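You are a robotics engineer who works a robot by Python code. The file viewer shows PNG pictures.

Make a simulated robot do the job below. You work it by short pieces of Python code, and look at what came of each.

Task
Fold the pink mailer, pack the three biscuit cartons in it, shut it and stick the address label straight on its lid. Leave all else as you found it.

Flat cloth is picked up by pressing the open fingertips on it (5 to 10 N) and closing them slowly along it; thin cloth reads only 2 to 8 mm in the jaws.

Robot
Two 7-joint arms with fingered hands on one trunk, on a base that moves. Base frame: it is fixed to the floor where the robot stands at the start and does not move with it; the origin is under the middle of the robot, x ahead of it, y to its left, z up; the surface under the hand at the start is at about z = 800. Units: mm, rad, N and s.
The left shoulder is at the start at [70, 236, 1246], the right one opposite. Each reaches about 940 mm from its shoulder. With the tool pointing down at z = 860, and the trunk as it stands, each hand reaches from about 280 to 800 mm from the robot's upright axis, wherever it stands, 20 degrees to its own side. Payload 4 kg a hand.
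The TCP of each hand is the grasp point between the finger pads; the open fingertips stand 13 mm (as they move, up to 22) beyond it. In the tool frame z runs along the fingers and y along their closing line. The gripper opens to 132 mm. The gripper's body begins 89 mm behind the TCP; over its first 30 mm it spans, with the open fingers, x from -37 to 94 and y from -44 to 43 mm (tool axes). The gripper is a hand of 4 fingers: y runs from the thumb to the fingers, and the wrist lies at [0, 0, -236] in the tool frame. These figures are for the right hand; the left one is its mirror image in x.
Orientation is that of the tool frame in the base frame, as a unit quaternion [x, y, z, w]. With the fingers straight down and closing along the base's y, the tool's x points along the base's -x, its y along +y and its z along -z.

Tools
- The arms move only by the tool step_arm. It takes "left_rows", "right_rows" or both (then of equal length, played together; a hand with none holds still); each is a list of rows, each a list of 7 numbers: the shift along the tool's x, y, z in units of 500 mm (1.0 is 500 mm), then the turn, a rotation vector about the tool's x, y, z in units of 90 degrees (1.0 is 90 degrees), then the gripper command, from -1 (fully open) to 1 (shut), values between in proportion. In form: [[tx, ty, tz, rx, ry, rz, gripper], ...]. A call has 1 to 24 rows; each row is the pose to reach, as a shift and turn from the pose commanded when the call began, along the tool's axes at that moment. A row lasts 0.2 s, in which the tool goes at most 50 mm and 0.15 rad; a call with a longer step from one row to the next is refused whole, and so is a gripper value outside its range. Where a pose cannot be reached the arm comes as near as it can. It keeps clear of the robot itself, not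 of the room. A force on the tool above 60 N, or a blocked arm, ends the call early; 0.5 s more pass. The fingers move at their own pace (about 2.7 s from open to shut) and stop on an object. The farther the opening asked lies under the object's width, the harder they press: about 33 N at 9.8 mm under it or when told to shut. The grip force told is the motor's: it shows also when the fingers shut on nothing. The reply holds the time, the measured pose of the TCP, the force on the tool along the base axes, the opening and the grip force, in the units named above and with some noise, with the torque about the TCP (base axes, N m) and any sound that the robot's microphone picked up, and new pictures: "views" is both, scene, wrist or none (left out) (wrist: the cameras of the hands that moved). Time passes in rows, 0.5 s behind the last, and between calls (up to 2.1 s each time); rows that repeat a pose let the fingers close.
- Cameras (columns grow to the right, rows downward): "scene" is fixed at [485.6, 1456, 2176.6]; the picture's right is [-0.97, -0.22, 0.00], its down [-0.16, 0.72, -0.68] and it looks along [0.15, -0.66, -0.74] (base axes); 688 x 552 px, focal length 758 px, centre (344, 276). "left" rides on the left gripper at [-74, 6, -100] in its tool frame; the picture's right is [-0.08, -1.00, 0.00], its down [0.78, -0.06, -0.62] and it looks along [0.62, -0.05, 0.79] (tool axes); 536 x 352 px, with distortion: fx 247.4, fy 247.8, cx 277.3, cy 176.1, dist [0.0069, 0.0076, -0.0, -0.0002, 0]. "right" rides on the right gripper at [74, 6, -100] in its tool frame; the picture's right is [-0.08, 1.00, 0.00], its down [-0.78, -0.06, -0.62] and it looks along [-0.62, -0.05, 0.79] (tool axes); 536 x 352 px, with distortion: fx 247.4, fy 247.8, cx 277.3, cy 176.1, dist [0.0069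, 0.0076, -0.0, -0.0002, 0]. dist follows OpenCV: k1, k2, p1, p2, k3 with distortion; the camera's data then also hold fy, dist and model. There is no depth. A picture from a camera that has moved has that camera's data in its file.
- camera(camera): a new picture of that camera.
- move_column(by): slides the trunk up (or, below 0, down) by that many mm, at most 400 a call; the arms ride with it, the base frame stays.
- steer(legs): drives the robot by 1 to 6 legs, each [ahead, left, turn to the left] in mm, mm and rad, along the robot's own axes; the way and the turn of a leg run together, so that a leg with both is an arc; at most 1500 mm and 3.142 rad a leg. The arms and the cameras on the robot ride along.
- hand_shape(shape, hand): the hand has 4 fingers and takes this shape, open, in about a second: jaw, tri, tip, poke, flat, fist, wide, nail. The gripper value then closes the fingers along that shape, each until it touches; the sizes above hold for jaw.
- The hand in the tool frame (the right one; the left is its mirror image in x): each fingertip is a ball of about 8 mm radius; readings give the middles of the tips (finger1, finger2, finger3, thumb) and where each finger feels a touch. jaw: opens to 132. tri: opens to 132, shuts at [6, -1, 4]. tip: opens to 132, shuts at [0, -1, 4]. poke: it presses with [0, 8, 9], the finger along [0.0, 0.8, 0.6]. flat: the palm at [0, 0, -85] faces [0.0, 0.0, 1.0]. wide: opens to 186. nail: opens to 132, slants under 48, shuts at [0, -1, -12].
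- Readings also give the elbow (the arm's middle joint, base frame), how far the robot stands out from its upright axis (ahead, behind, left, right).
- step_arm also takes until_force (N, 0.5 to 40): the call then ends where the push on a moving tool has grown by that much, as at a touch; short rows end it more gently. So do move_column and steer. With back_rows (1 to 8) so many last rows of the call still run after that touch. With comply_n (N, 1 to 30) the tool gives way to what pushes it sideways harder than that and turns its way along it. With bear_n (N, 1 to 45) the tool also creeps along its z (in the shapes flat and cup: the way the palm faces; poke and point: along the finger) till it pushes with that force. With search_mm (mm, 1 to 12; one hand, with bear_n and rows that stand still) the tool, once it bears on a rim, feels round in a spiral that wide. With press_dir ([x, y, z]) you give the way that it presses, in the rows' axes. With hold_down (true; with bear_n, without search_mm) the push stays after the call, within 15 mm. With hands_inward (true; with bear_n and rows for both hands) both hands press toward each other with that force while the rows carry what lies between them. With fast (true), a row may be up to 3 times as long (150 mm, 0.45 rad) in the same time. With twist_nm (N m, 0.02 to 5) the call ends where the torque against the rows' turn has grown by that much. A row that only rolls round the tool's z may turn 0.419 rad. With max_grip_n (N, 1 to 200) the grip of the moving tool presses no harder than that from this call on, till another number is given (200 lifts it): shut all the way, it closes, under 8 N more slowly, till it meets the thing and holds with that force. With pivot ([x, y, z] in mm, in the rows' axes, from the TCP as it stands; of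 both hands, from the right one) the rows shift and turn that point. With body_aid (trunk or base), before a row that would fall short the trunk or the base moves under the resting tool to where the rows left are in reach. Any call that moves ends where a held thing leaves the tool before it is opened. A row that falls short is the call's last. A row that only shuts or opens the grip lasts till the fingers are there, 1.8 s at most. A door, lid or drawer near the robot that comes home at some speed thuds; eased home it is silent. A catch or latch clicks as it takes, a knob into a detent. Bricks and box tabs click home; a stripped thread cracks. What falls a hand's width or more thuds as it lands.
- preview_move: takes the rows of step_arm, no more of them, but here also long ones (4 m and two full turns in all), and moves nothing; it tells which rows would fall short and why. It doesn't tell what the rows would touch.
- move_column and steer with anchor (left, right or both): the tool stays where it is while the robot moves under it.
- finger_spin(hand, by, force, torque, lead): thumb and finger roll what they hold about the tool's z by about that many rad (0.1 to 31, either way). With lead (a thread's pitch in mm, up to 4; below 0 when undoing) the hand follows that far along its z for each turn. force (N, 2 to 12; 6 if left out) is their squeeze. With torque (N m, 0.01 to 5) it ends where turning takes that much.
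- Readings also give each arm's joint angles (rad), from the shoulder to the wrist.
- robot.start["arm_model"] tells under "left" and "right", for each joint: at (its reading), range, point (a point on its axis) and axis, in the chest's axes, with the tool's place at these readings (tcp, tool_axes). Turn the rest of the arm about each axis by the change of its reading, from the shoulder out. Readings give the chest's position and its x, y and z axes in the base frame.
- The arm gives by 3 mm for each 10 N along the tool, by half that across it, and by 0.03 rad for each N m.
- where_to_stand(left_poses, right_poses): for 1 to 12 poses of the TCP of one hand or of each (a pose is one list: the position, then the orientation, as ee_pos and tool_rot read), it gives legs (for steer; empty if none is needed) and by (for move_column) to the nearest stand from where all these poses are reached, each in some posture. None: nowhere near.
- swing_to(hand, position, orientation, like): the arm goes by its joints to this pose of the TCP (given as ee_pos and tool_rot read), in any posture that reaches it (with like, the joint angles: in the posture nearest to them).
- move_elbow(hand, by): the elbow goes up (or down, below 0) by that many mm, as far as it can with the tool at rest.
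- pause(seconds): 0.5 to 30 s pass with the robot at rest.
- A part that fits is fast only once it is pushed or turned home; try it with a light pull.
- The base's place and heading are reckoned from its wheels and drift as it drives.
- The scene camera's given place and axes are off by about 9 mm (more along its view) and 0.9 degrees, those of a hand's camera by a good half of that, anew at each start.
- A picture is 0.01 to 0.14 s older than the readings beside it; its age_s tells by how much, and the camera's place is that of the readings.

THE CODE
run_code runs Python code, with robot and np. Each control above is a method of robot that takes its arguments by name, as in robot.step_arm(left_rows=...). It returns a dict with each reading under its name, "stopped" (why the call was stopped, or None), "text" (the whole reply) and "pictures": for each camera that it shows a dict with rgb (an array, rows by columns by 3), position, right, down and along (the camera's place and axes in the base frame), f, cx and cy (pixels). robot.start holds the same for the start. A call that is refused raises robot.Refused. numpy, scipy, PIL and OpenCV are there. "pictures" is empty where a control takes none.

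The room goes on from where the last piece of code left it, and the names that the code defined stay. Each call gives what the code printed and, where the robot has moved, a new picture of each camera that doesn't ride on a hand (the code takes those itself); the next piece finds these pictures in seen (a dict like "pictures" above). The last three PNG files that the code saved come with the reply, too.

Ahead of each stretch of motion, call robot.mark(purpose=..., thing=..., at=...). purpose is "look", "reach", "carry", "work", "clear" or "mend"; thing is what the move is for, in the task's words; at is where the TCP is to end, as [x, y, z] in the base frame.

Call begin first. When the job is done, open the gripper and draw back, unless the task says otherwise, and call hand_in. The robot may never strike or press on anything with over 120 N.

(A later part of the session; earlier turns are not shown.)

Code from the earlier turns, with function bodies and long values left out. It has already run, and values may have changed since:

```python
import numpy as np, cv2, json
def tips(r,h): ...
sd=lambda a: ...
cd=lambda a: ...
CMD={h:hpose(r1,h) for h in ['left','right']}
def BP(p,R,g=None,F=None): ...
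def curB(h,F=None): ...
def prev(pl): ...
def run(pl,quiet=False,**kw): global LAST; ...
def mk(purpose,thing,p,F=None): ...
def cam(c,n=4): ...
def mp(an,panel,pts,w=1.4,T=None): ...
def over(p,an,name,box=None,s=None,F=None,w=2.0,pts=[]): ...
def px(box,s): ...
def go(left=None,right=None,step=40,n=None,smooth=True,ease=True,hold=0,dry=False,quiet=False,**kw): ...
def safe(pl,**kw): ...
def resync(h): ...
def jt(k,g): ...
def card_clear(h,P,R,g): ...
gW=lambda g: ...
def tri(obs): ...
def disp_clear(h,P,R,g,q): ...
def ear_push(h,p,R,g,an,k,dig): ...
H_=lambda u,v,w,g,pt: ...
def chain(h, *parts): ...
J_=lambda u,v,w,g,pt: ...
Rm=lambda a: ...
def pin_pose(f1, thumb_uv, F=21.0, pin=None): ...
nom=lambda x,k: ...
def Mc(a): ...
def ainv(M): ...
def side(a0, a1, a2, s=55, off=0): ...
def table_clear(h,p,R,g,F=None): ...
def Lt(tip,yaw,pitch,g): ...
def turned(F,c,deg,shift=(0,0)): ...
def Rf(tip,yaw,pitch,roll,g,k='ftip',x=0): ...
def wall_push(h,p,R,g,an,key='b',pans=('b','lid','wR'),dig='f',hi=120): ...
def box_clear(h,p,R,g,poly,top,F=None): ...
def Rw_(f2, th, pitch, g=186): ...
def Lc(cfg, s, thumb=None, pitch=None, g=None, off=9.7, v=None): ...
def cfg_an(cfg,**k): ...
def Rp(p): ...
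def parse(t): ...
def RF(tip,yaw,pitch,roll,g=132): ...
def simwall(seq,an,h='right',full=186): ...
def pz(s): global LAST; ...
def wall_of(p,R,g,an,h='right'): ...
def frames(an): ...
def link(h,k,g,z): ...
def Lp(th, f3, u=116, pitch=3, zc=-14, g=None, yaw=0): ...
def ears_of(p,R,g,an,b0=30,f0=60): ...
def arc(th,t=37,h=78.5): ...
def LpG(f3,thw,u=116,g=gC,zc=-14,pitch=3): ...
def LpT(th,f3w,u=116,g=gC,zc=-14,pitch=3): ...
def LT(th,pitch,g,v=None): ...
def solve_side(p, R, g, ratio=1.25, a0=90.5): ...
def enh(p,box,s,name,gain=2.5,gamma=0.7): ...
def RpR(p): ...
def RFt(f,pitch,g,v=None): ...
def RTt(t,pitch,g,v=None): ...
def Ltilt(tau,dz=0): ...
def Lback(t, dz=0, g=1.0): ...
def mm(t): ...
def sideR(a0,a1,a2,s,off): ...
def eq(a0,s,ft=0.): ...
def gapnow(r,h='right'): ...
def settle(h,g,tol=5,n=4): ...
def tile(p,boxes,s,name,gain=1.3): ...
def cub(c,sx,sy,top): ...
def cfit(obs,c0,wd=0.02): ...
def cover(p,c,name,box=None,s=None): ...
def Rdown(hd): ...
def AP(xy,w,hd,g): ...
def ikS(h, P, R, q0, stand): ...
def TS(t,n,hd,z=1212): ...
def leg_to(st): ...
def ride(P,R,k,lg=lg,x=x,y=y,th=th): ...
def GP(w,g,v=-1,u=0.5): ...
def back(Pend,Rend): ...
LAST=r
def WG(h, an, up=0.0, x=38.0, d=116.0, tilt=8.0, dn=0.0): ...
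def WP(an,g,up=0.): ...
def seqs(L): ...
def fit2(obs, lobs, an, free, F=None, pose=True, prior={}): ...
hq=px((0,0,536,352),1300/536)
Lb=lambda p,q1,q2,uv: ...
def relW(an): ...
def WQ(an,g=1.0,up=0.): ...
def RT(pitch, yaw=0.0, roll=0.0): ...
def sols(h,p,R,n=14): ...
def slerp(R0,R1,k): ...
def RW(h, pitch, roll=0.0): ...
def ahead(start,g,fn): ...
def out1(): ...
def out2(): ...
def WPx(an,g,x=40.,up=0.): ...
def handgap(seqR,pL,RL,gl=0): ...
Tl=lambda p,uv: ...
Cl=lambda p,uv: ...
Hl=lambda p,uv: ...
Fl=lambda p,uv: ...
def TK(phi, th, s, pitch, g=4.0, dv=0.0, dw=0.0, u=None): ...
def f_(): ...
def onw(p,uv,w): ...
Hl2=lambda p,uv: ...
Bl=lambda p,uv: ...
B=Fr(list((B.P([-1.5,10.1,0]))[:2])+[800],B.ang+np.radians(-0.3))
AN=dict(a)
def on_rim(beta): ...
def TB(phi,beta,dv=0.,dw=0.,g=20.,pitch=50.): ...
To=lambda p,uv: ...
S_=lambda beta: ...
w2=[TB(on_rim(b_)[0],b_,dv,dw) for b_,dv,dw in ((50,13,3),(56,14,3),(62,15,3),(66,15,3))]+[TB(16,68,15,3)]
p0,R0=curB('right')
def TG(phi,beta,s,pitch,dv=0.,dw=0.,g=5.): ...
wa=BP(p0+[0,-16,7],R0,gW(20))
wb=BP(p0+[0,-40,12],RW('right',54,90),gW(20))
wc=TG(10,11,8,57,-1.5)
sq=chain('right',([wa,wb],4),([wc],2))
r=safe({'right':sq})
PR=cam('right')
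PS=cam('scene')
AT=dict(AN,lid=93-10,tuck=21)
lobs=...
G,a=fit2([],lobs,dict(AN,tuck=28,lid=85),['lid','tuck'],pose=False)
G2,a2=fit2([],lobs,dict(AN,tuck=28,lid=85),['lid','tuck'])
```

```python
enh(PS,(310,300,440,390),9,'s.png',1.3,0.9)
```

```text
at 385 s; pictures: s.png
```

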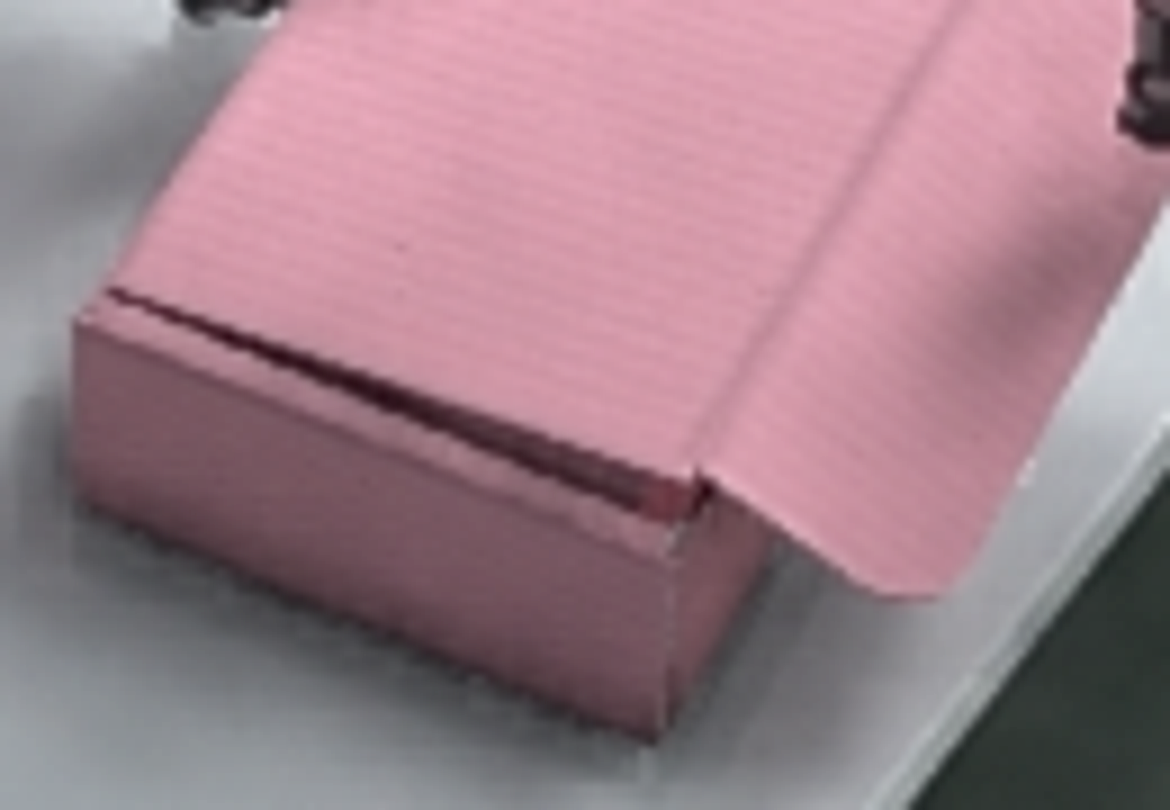

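```python
AN=dict(AN,lid=86.6,tuck=31.4,wL=88,wR=88)
def TG(phi,beta,s,pitch,dv=0.,dw=0.,g=5.,dn=0.): return BP(*TK(phi,phi+beta,s,pitch,g,dv-dn*sd(beta),dw+dn*cd(beta)),gW(g))
wa=TG(6.4,25,4,48,-1,dn=7); wb=TG(6.4,25,7,45,-1,dn=-1); wc=TG(6.4,25,14,45,-1,dn=-2.5)
sq=chain('right',([wa,wb,wc],6))
print([B.inv(s[0]).round(0).tolist() for s in sq])
PW=[(15,26,13.5,45,3),(25,27,13.5,45,4),(35,28,14,45,4),(45,31,14,45,4),(47,42,16,46,6),(44,56,18,47,8),(38,69,20,48,9),(32,78,22,48,9)]
nxt=ahead({'right':sq[-1]},gW(5),lambda:chain('right',([TG(*w) for w in PW],16)))
t=prev({'right':sq+nxt})
if 'every row is in reach' in t['text']:
    mk('reach','tuck flap of the mailer',B.inv(wc[0]))
    r=run({'right':sq})
    print(r['right_fingertips'],B.inv(tips(r,'right')).round(1))
    PR=cam('right'); PS=cam('scene')
    over(PR,AN,'r.png'); enh(PS,(340,270,480,390),8,'s.png',1.3,0.9)
```

```text
[[37.0, -149.0, 91.0], [37.0, -150.0, 86.0], [37.0, -151.0, 80.0], [36.0, -151.0, 75.0], [37.0, -147.0, 69.0], [36.0, -137.0, 70.0]]
PREVIEW right hand would fall short: row 4, 5, 6, 7, 8 (row 4: the arm would meet the robot's body; short by 4.0 mm and 0.035 rad; another posture of the arm reaches the last pose; with body_aid the robot looks for a place from which the rows are in reach)
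right fingertips at the last pose, as now bent (base frame): [[551.0, 321.0, 895.0], [556.0, 343.0, 895.0], [562.0, 366.0, 895.0], [574.0, 339.0, 912.0]]
at 385 s; pictures: scene
```

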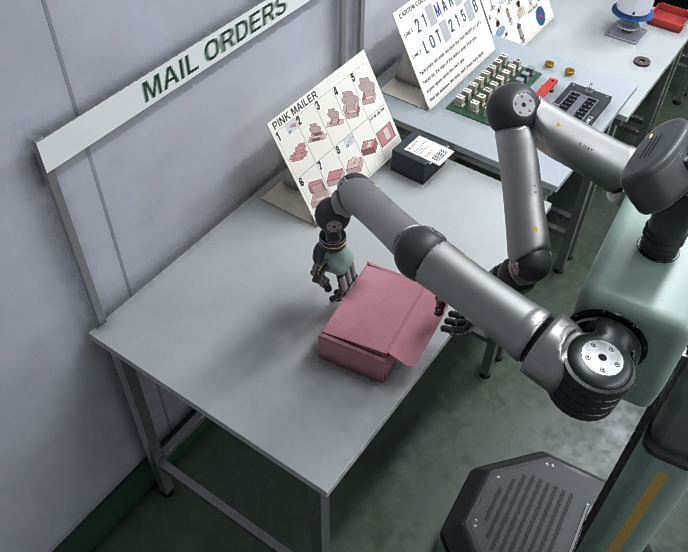

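```python
wa=TG(6.4,25,5,52,-1,dn=7); wb=TG(6.4,25,8,50,-1,dn=-1); wc=TG(6.4,25,15,50,-1,dn=-2.5)
sq=chain('right',([wa,wb,wc],5))
PW=[(14,23,14,50,3),(24,24,14,49,4),(35,27,14,47,4),(45,31,14,45,4),(47,42,16,46,6),(44,56,18,47,8),(38,69,20,48,9),(32,78,22,48,9)]
nxt=ahead({'right':sq[-1]},gW(5),lambda:chain('right',([TG(*w) for w in PW],16)))
t=prev({'right':sq+nxt})
if 'every row is in reach' in t['text']:
    mk('reach','tuck flap of the mailer',B.inv(wc[0]))
    r=run({'right':sq})
    print(r['right_fingertips'],B.inv(tips(r,'right')).round(1))
    PR=cam('right'); PS=cam('scene')
    over(PR,AN,'r.png'); enh(PS,(340,270,480,390),8,'s.png',1.3,0.9)
```

```text
PREVIEW every row is in reach
right fingertips at the last pose, as now bent (base frame): [[551.0, 321.0, 895.0], [556.0, 343.0, 895.0], [562.0, 366.0, 895.0], [574.0, 339.0, 912.0]]
t 386.0 stopped: None
  left B [ 28.3 124.6  52.7] F [0.9 0.  0.3] gap 5.2 gf 0.1 q [ 1.68 -0.21 -2.27  0.66 -1.16  0.62 -0.56]
  right B [  36.7 -137.5   71.6] F [ 0.5 -0.8  1.2] gap 5.8 gf 0.1 q [ 2.02 -0.33 -2.21  2.35 -1.31 -0.58  1.07]
   right_touch: [-, -, -, [2.2, -13.1, 14.8]] | right joints allow a turn about the tool's z of: [1.92, -0.698] | stops so far: 1, the hardest at 64 N
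   err right [ 0.2 -0.4  0.3] [-0.1  0.1  0.2]
[[23.2, 9.6, 5.6], [-0.4, 10.4, 4.7], [-23.2, 10.1, 4.7], [-0.1, -12.1, 3.1]] [[  59.9 -141.2   61.1]
 [  36.3 -142.4   61.3]
 [  13.5 -142.3   61.5]
 [  36.6 -126.2   77. ]]
at 386 s; pictures: scene, r.png, s.png
```

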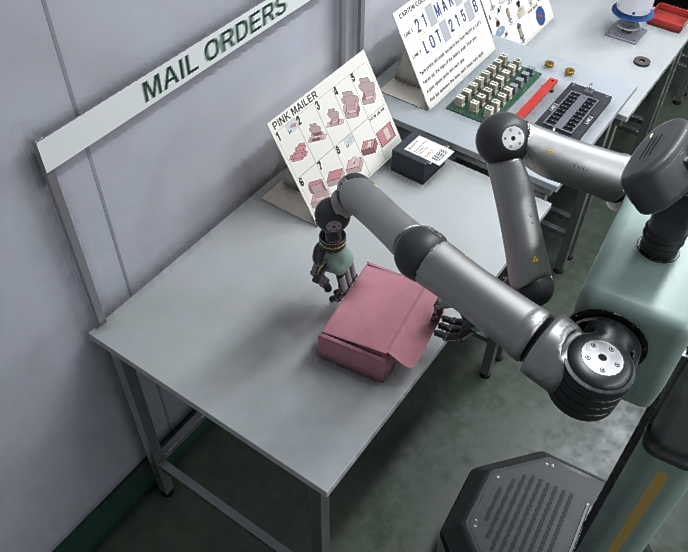

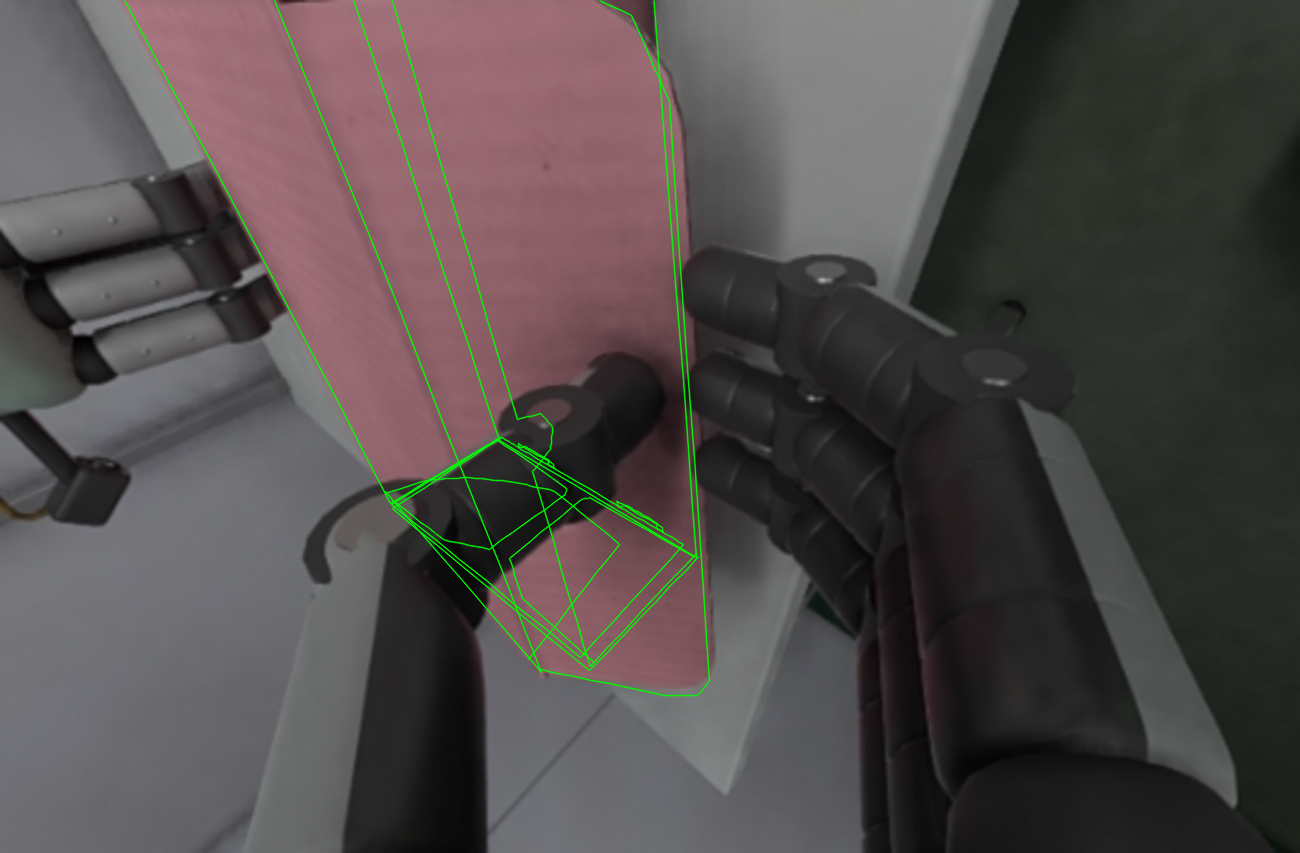

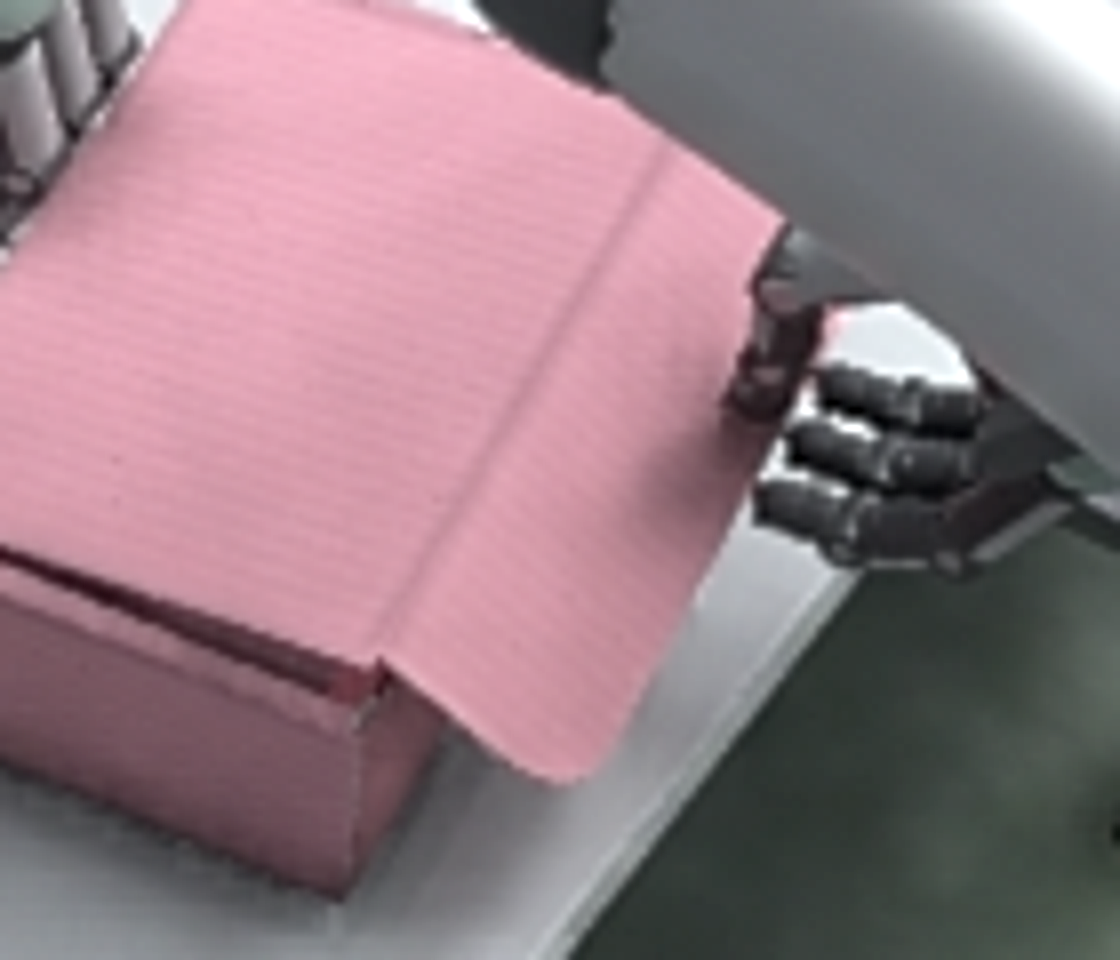

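```python
PW=[(7,29,15,50,3),(12,28,15,49,4),(18,27,15,48,4),(26,27,14.5,47,4),(36,28,14.5,45,4),(45,31,14.5,44,4)]
wp=[TG(*w) for w in PW]; print(curB('right')[0].round(1),[B.inv(w[0]).round(0).tolist() for w in wp])
sq=chain('right',(wp[:1],2),(wp[1:],8))
mk('work','tuck flap of the mailer',B.inv(wp[-1][0]))
r=safe({'right':sq})
PR=cam('right'); PS=cam('scene'); AT=dict(AN,lid=93-45,tuck=76)
over(PR,AT,'r.png'); over(PS,AT,'s.png',(300,230,480,400),6)
```

```text
[  36.5 -137.1   71.3] [[36.0, -133.0, 71.0], [36.0, -130.0, 85.0], [36.0, -126.0, 102.0], [36.0, -118.0, 121.0], [36.0, -104.0, 143.0], [36.0, -87.0, 159.0]]
t 388.6 stopped: None
  left B [ 27.  126.1  56.3] F [-0.2  6.   0.6] gap 4.6 gf 0.1 q [ 1.68 -0.21 -2.28  0.64 -1.16  0.64 -0.56]
  right B [ 37.4 -86.8 158. ] F [-0.8 -4.1  1.9] gap 5.9 gf 0.0 q [ 2.26 -0.2  -2.12  2.37 -1.25 -0.48  0.92]
   left_touch: [[-23.0, 41.5, -21.6], [0.3, 42.0, -21.0], [23.7, 42.3, -21.5], -] | right_touch: [[22.1, 8.3, 13.5], [0.1, 8.2, 13.3], [-22.5, 7.8, 12.7], -] | right joints allow a turn about the tool's z of: [2.094, -2.094] | stops so far: 1, the hardest at 64 N
   err right [ 0.9  0.1 -0.5] [-0.2 -0.   0.3]
at 389 s; pictures: scene, r.png, s.png
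```

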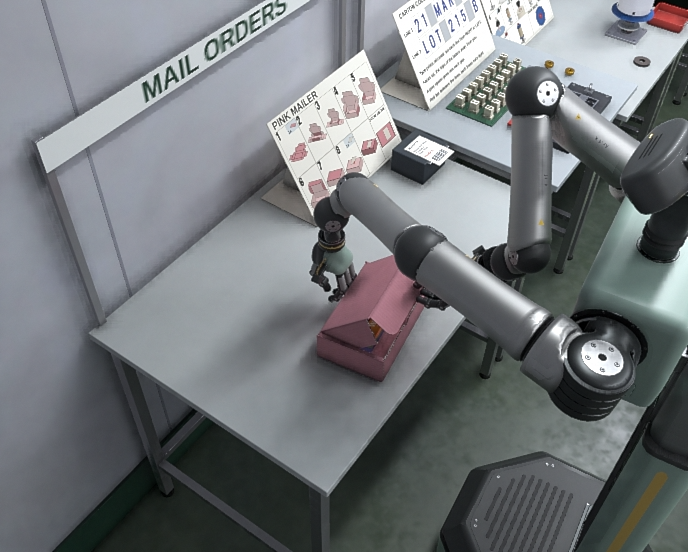

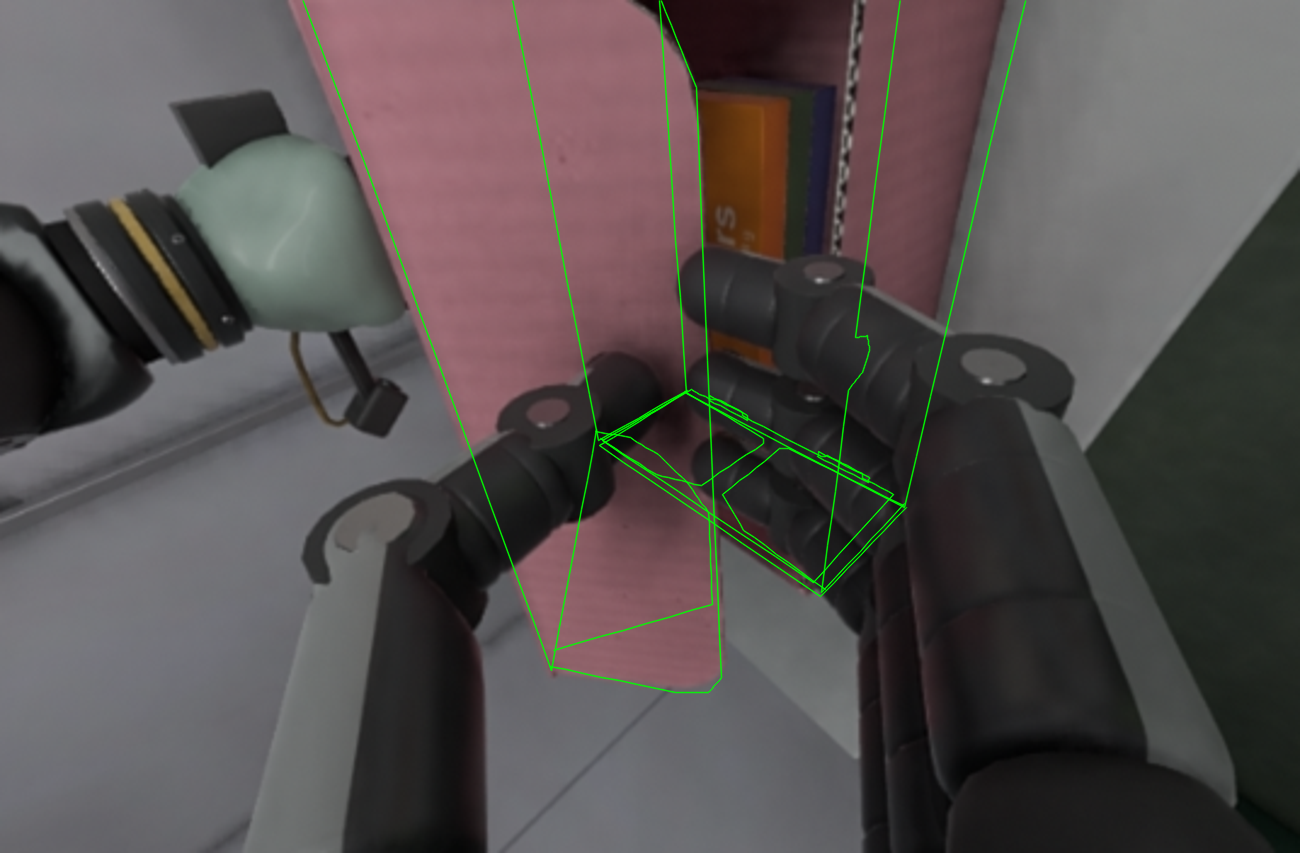

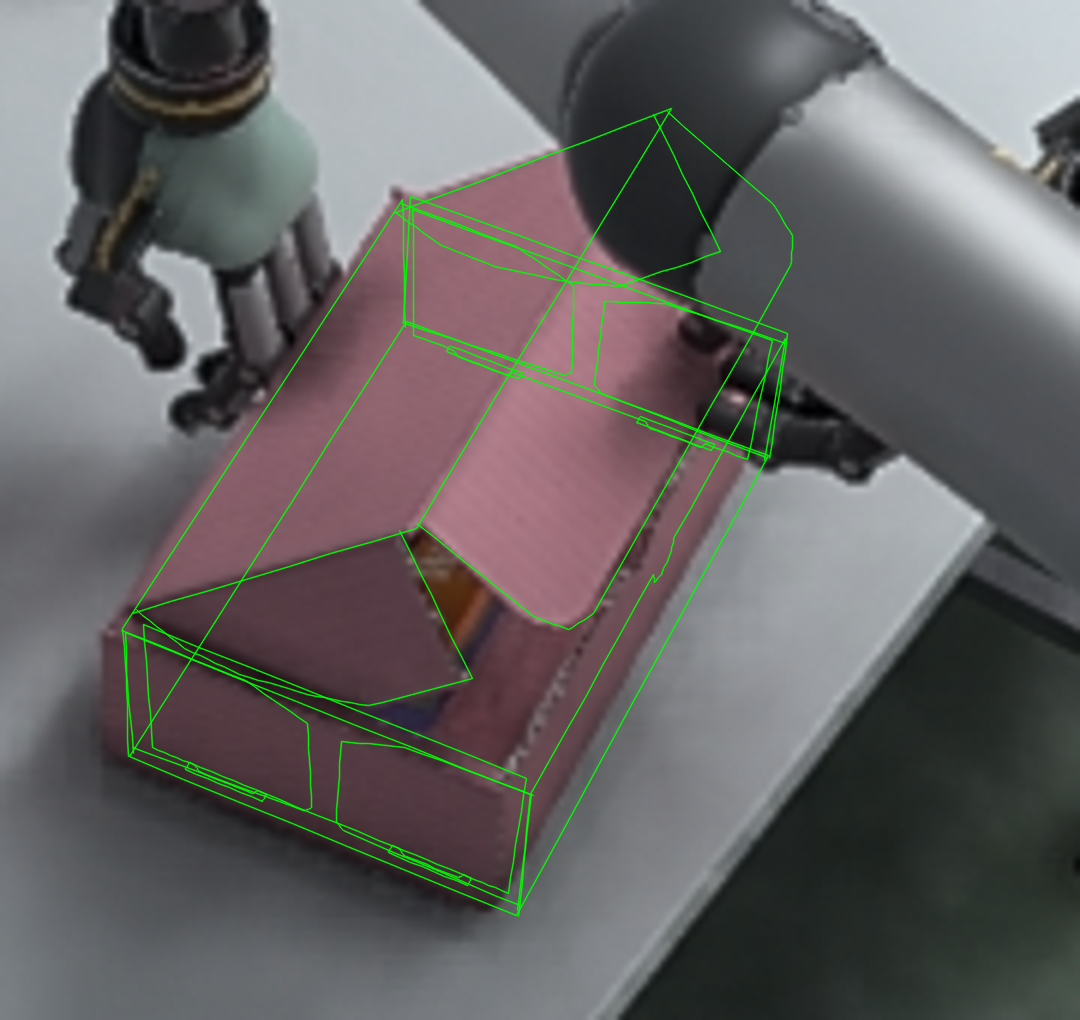

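```python
PL_=cam('left')
for uv,w in [((857,10),75),((838,240),75),((1005,0),0),((937,310),0)]: print('right',uv,onw(PR,hq(*uv),w).round(1))
over(PL_,AT,'l.png'); enh(PR,(290,0,450,270),4,'r.png',2.2,0.8); enh(PS,(305,290,425,390),10,'s.png',1.4,0.9)
```

```text
right (857, 10) [ 94.5 -69.2  75. ]
right (838, 240) [ 39.1 -70.4  75. ]
right (1005, 0) [ 89.5 -72.6   0. ]
right (937, 310) [-13.3 -73.2   0. ]
at 389 s; pictures: l.png, r.png, s.png
```

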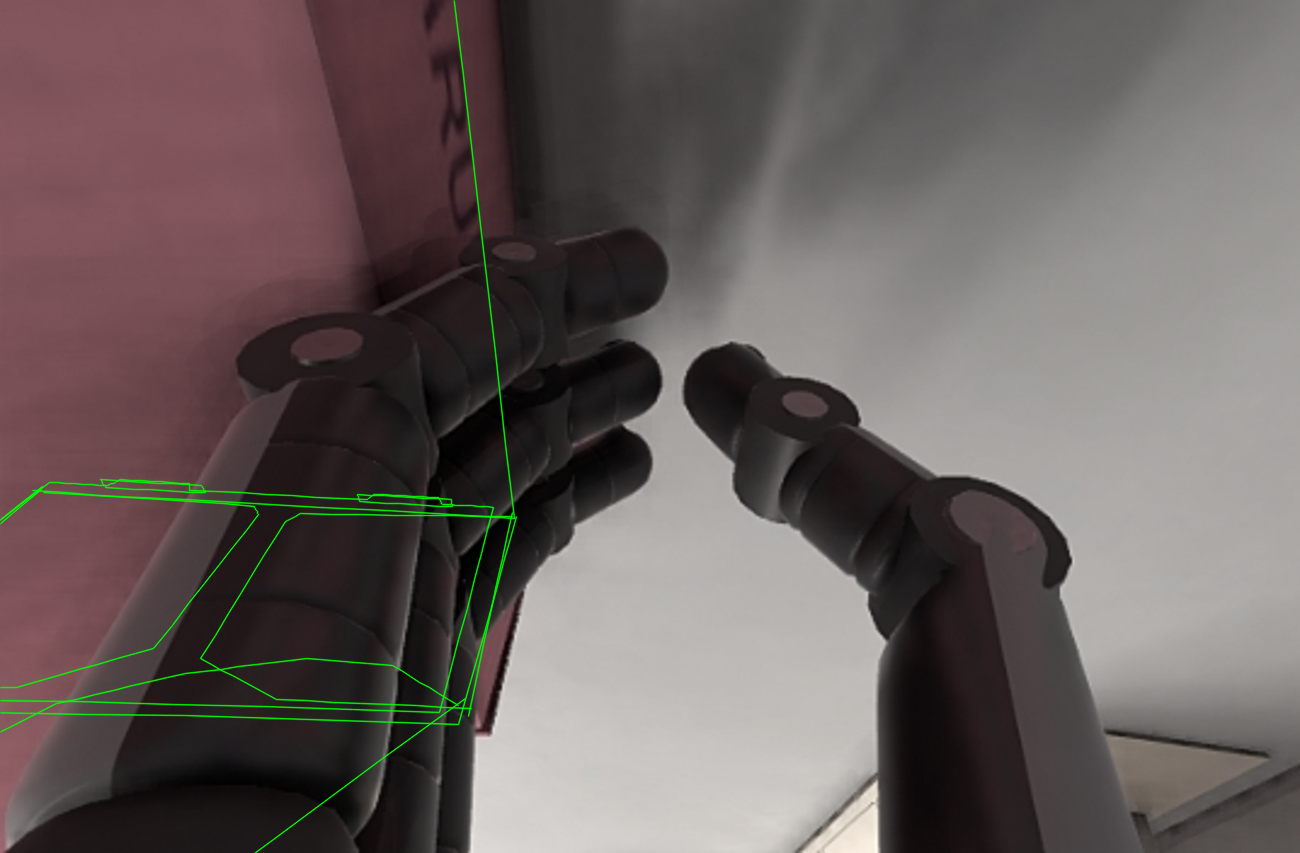

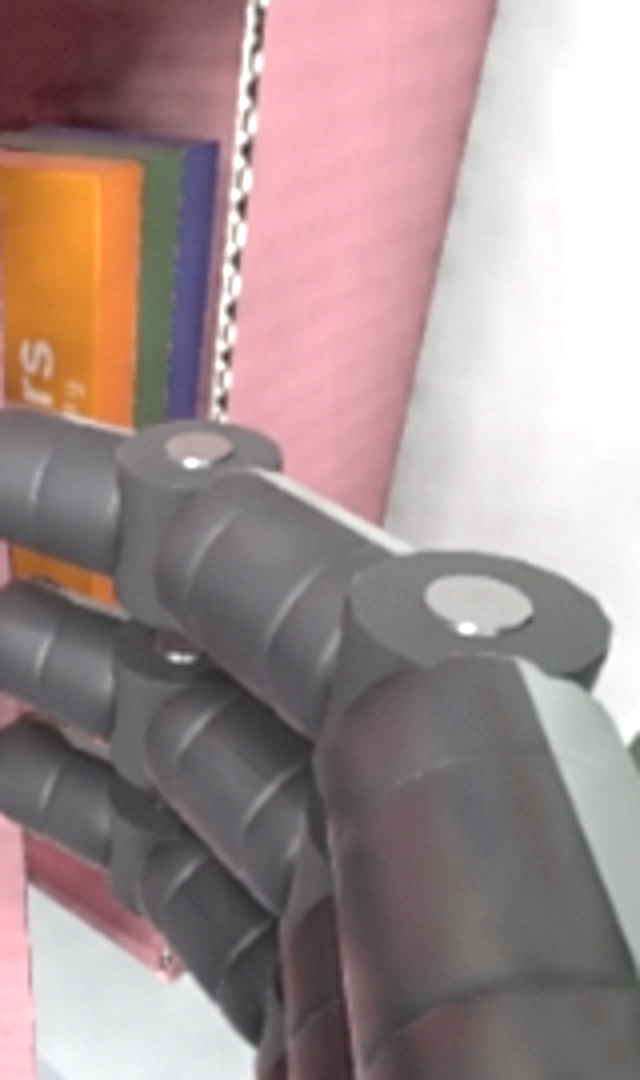

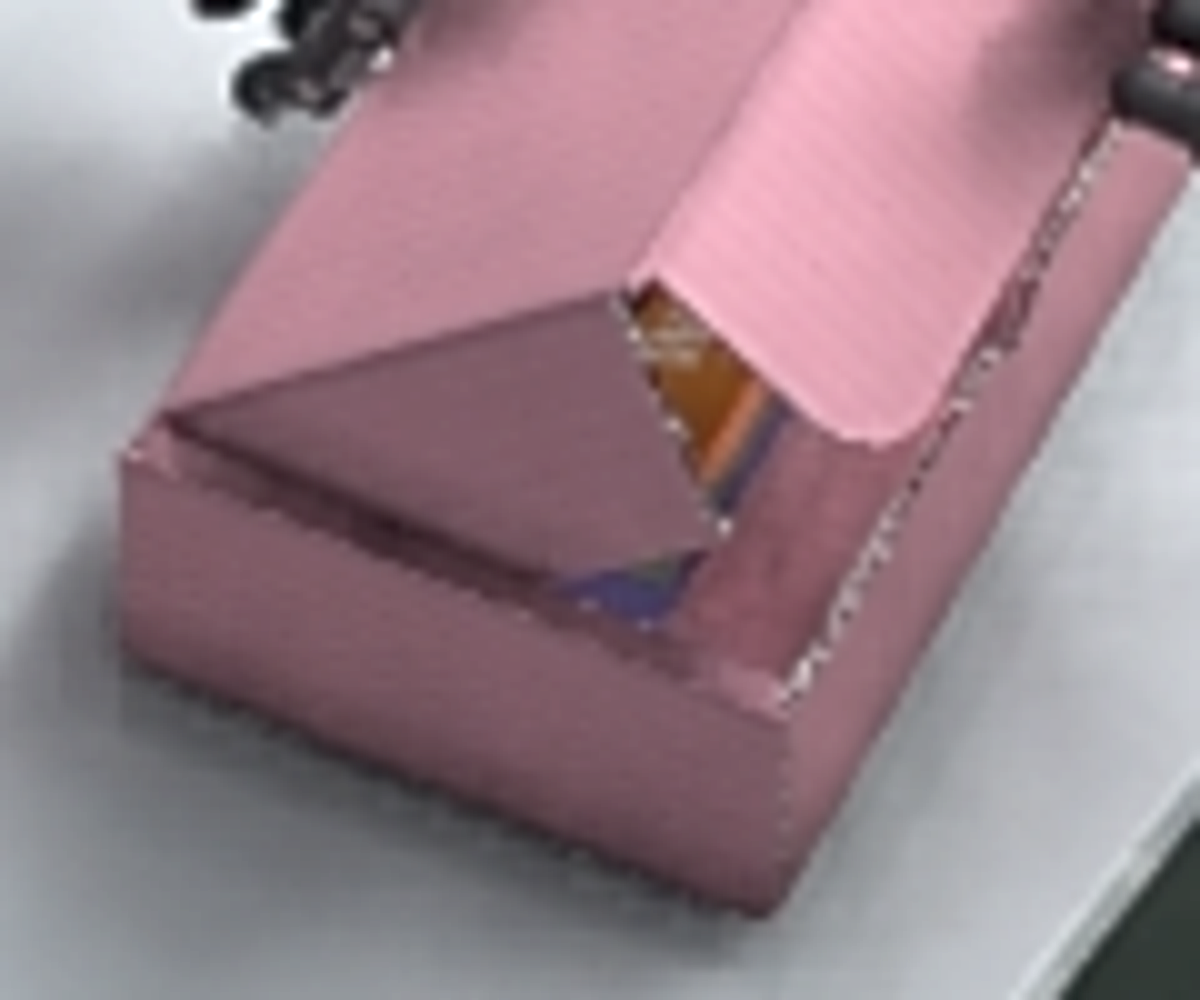

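```python
o=CMD['right']; resync('right'); print(((CMD['right'][0]-o[0])@B.R).round(1))
PW=[(46,40,15,44,4.5,1),(46,50,16.5,44,4.5,2),(44,62,18.5,44,4.5,3),(39,73,20,44,4.5,3),(34,80,21.5,44,4.5,3),(31,82.5,22,44,4.5,3)]
wp=[TG(*w) for w in PW]; print(curB('right')[0].round(1),[B.inv(w[0]).round(0).tolist() for w in wp])
mk('work','tuck flap of the mailer',B.inv(wp[-1][0]))
r=go(right=wp,n=9)
print(r['right_fingertips'],B.inv(tips(r,'right')).round(1))
PR=cam('right'); PS=cam('scene'); AT=dict(AN,lid=93-31,tuck=113.5)
over(PR,AT,'r.png'); enh(PS,(305,270,445,390),8.5,'s.png',1.4,0.9)
```

```text
[-0.1 -0.2 -0.1]
[ 36.4 -87.1 158.4] [[37.0, -80.0, 154.0], [36.0, -74.0, 148.0], [36.0, -69.0, 139.0], [36.0, -69.0, 124.0], [36.0, -71.0, 112.0], [37.0, -73.0, 105.0]]
t 390.9 stopped: None
  left B [ 26.9 126.   56.5] F [-0.4  5.9  2.4] gap 4.7 gf 0.0 q [ 1.68 -0.21 -2.28  0.65 -1.16  0.64 -0.56]
  right B [ 36.  -72.5 106.7] F [-0.2 -3.4  1.2] gap 3.8 gf 0.0 q [ 2.12 -0.26 -2.25  2.27 -1.23 -0.61  0.91]
   left_touch: [[-22.9, 42.0, -21.4], [0.5, 41.2, -21.2], [23.2, 41.6, -21.0], -] | right_touch: [-, -, -, [-1.9, -14.3, 14.2]] | right joints allow a turn about the tool's z of: [2.094, -0.873] | stops so far: 1, the hardest at 64 N
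   err right [-0.5  0.9  1.6] [-0.1 -0.1  0.1]
[[22.4, 11.3, 5.0], [-0.4, 10.4, 4.7], [-22.7, 9.3, 5.5], [-0.3, -12.7, 3.5]] [[ 58.5 -76.7  95.1]
 [ 35.7 -76.3  96. ]
 [ 13.4 -75.1  96.1]
 [ 35.7 -61.1 113.4]]
at 391 s; pictures: scene, r.png, s.png
```

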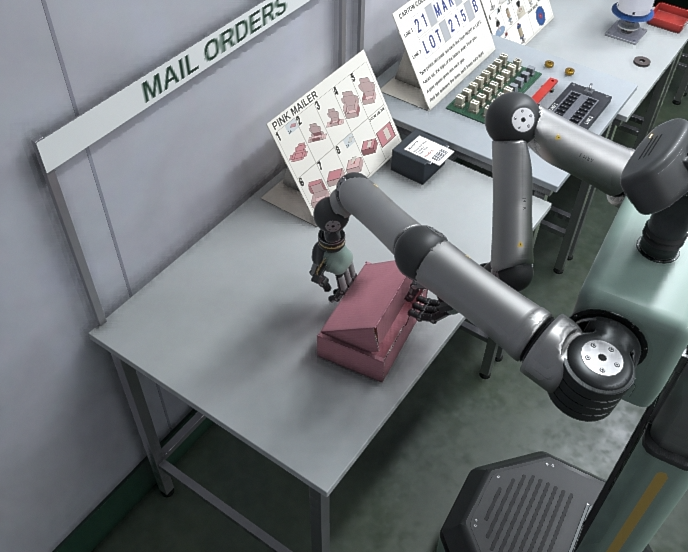

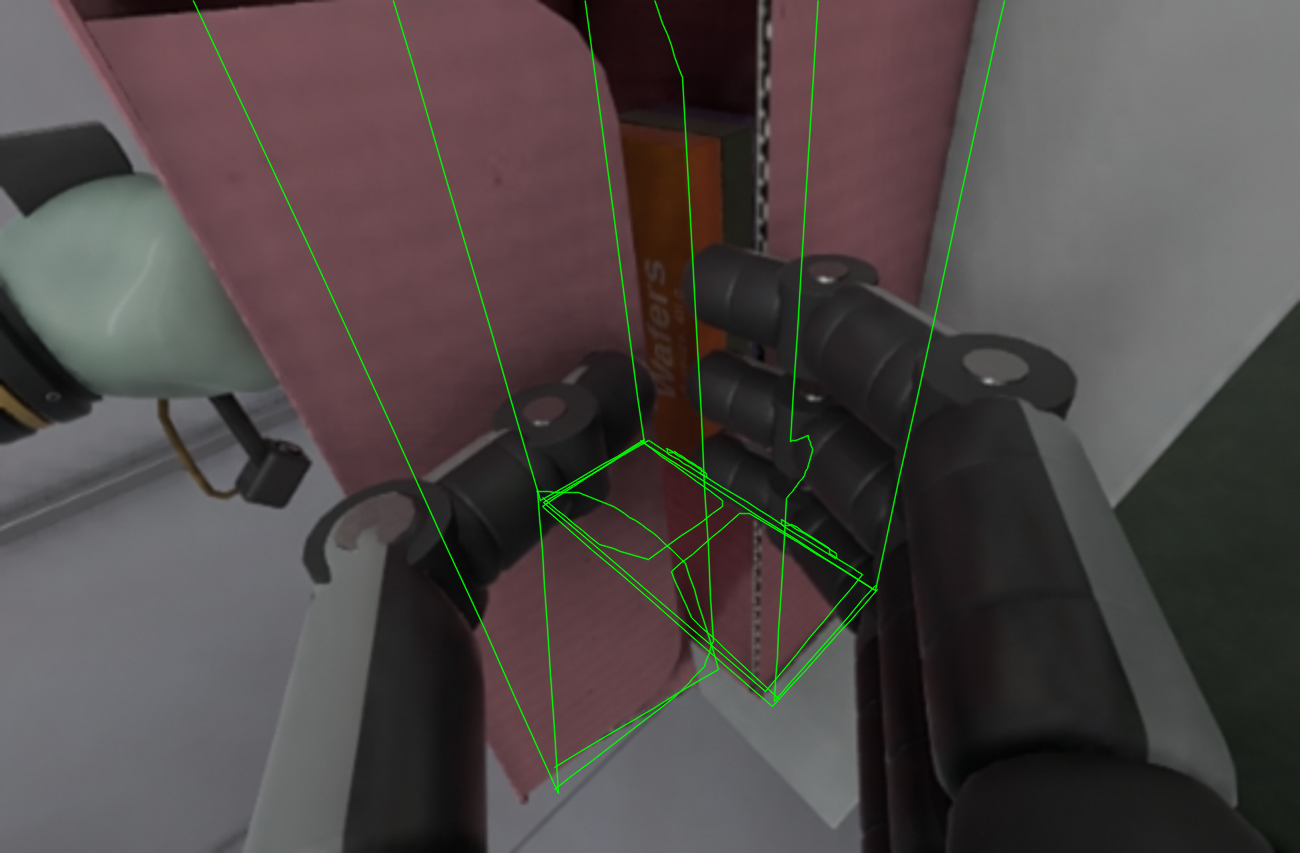

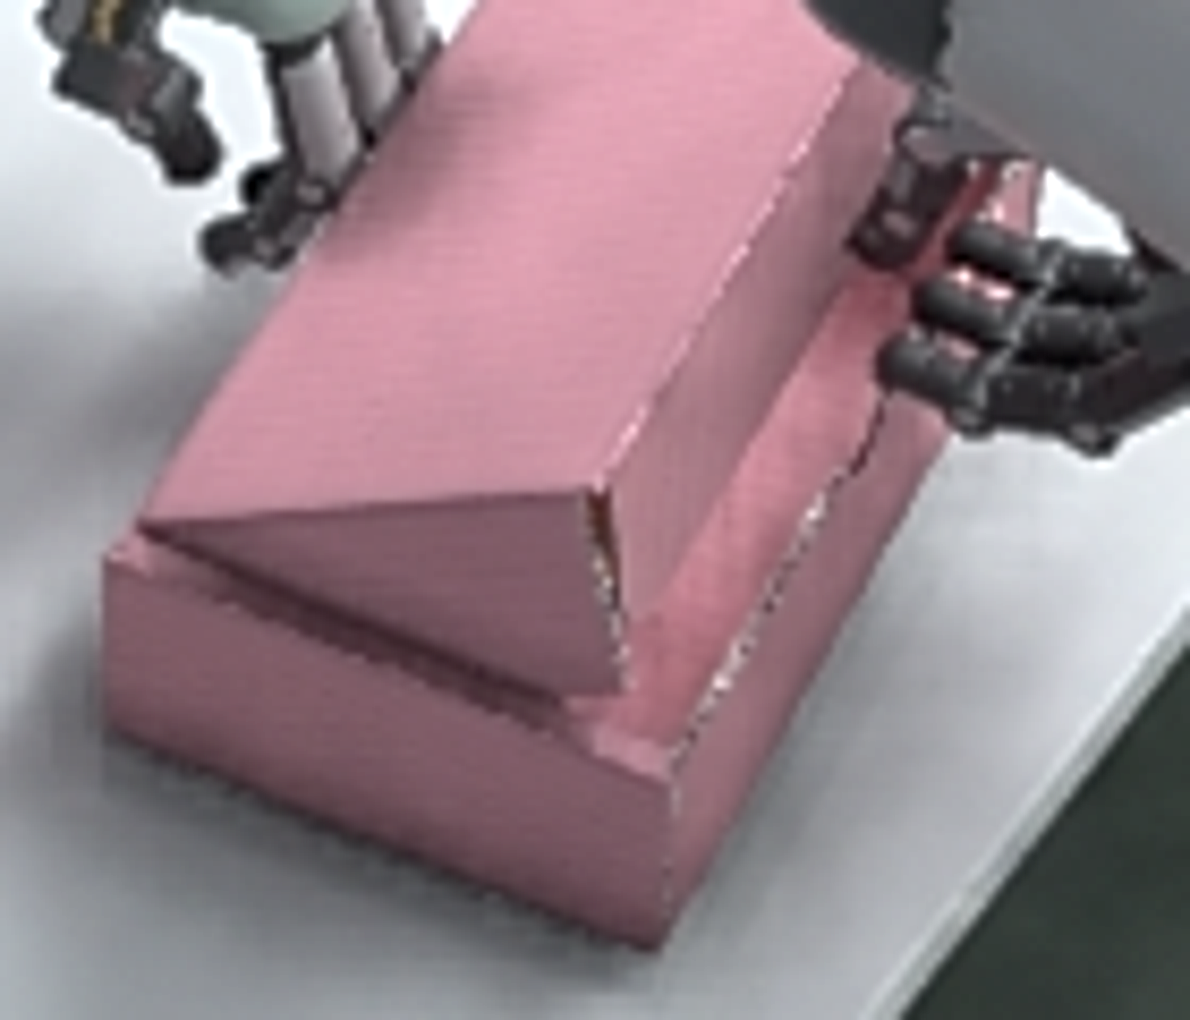

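```python
enh(PR,(0,0,536,352),2.4,'r.png',2.2,0.9); enh(PR,(210,100,330,220),8,'r2.png',3.0,0.8)
ps=px((305,270,445,390),8.5)
Sl=lambda p,sg,uv:(p,'tuck',(sg*110.5,307.4,0),(sg*108.5,359,0),uv)
lobs=[To(PR,hq(620,125)),To(PR,hq(643,340)),To(PR,hq(680,620)),Cl(PR,hq(62,20)),Cl(PR,hq(335,480)),Cl(PR,hq(490,745))]
G,a=fit2([],lobs,dict(AN,tuck=115,lid=57),['lid','tuck'],pose=False)
print('phi',180-a['b']-a['lid'],'tip',mp(a,'tuck',[(35,377.4)])[0].round(1),'crease',mp(a,'tuck',[(35,307.4)])[0].round(1))
U=B.inv(tips(LAST,'right'))[3]; Tt=frames(a)['tuck']; print(U.round(1),((U-Tt[:3,3])@Tt[:3,:3]).round(1))
for uv,w in [((765,10),75),((762,240),75),((757,660),75)]: print('rim',uv,onw(PR,hq(*uv),w).round(1))
over(PS,a,'s.png',(305,270,445,390),8.5)
```

```text
res [-0.  -0.7  1.2 -0.7  0.   1.3  0.  -0.   0. ]
shift [0. 0. 0.] turn 0.0 {'lid': 57.7, 'tuck': 120.6}
phi 35.27878451907729 tip [ 35.  -49.   94.4] crease [ 35.  -43.2 164.2]
[ 35.7 -61.1 113.4] [ 35.7 359.5 -12.3]
rim (765, 10) [100.  -69.2  75. ]
rim (762, 240) [ 59.9 -69.6  75. ]
rim (757, 660) [-101.1  -71.1   75. ]
at 391 s; pictures: r.png, r2.png, s.png
```

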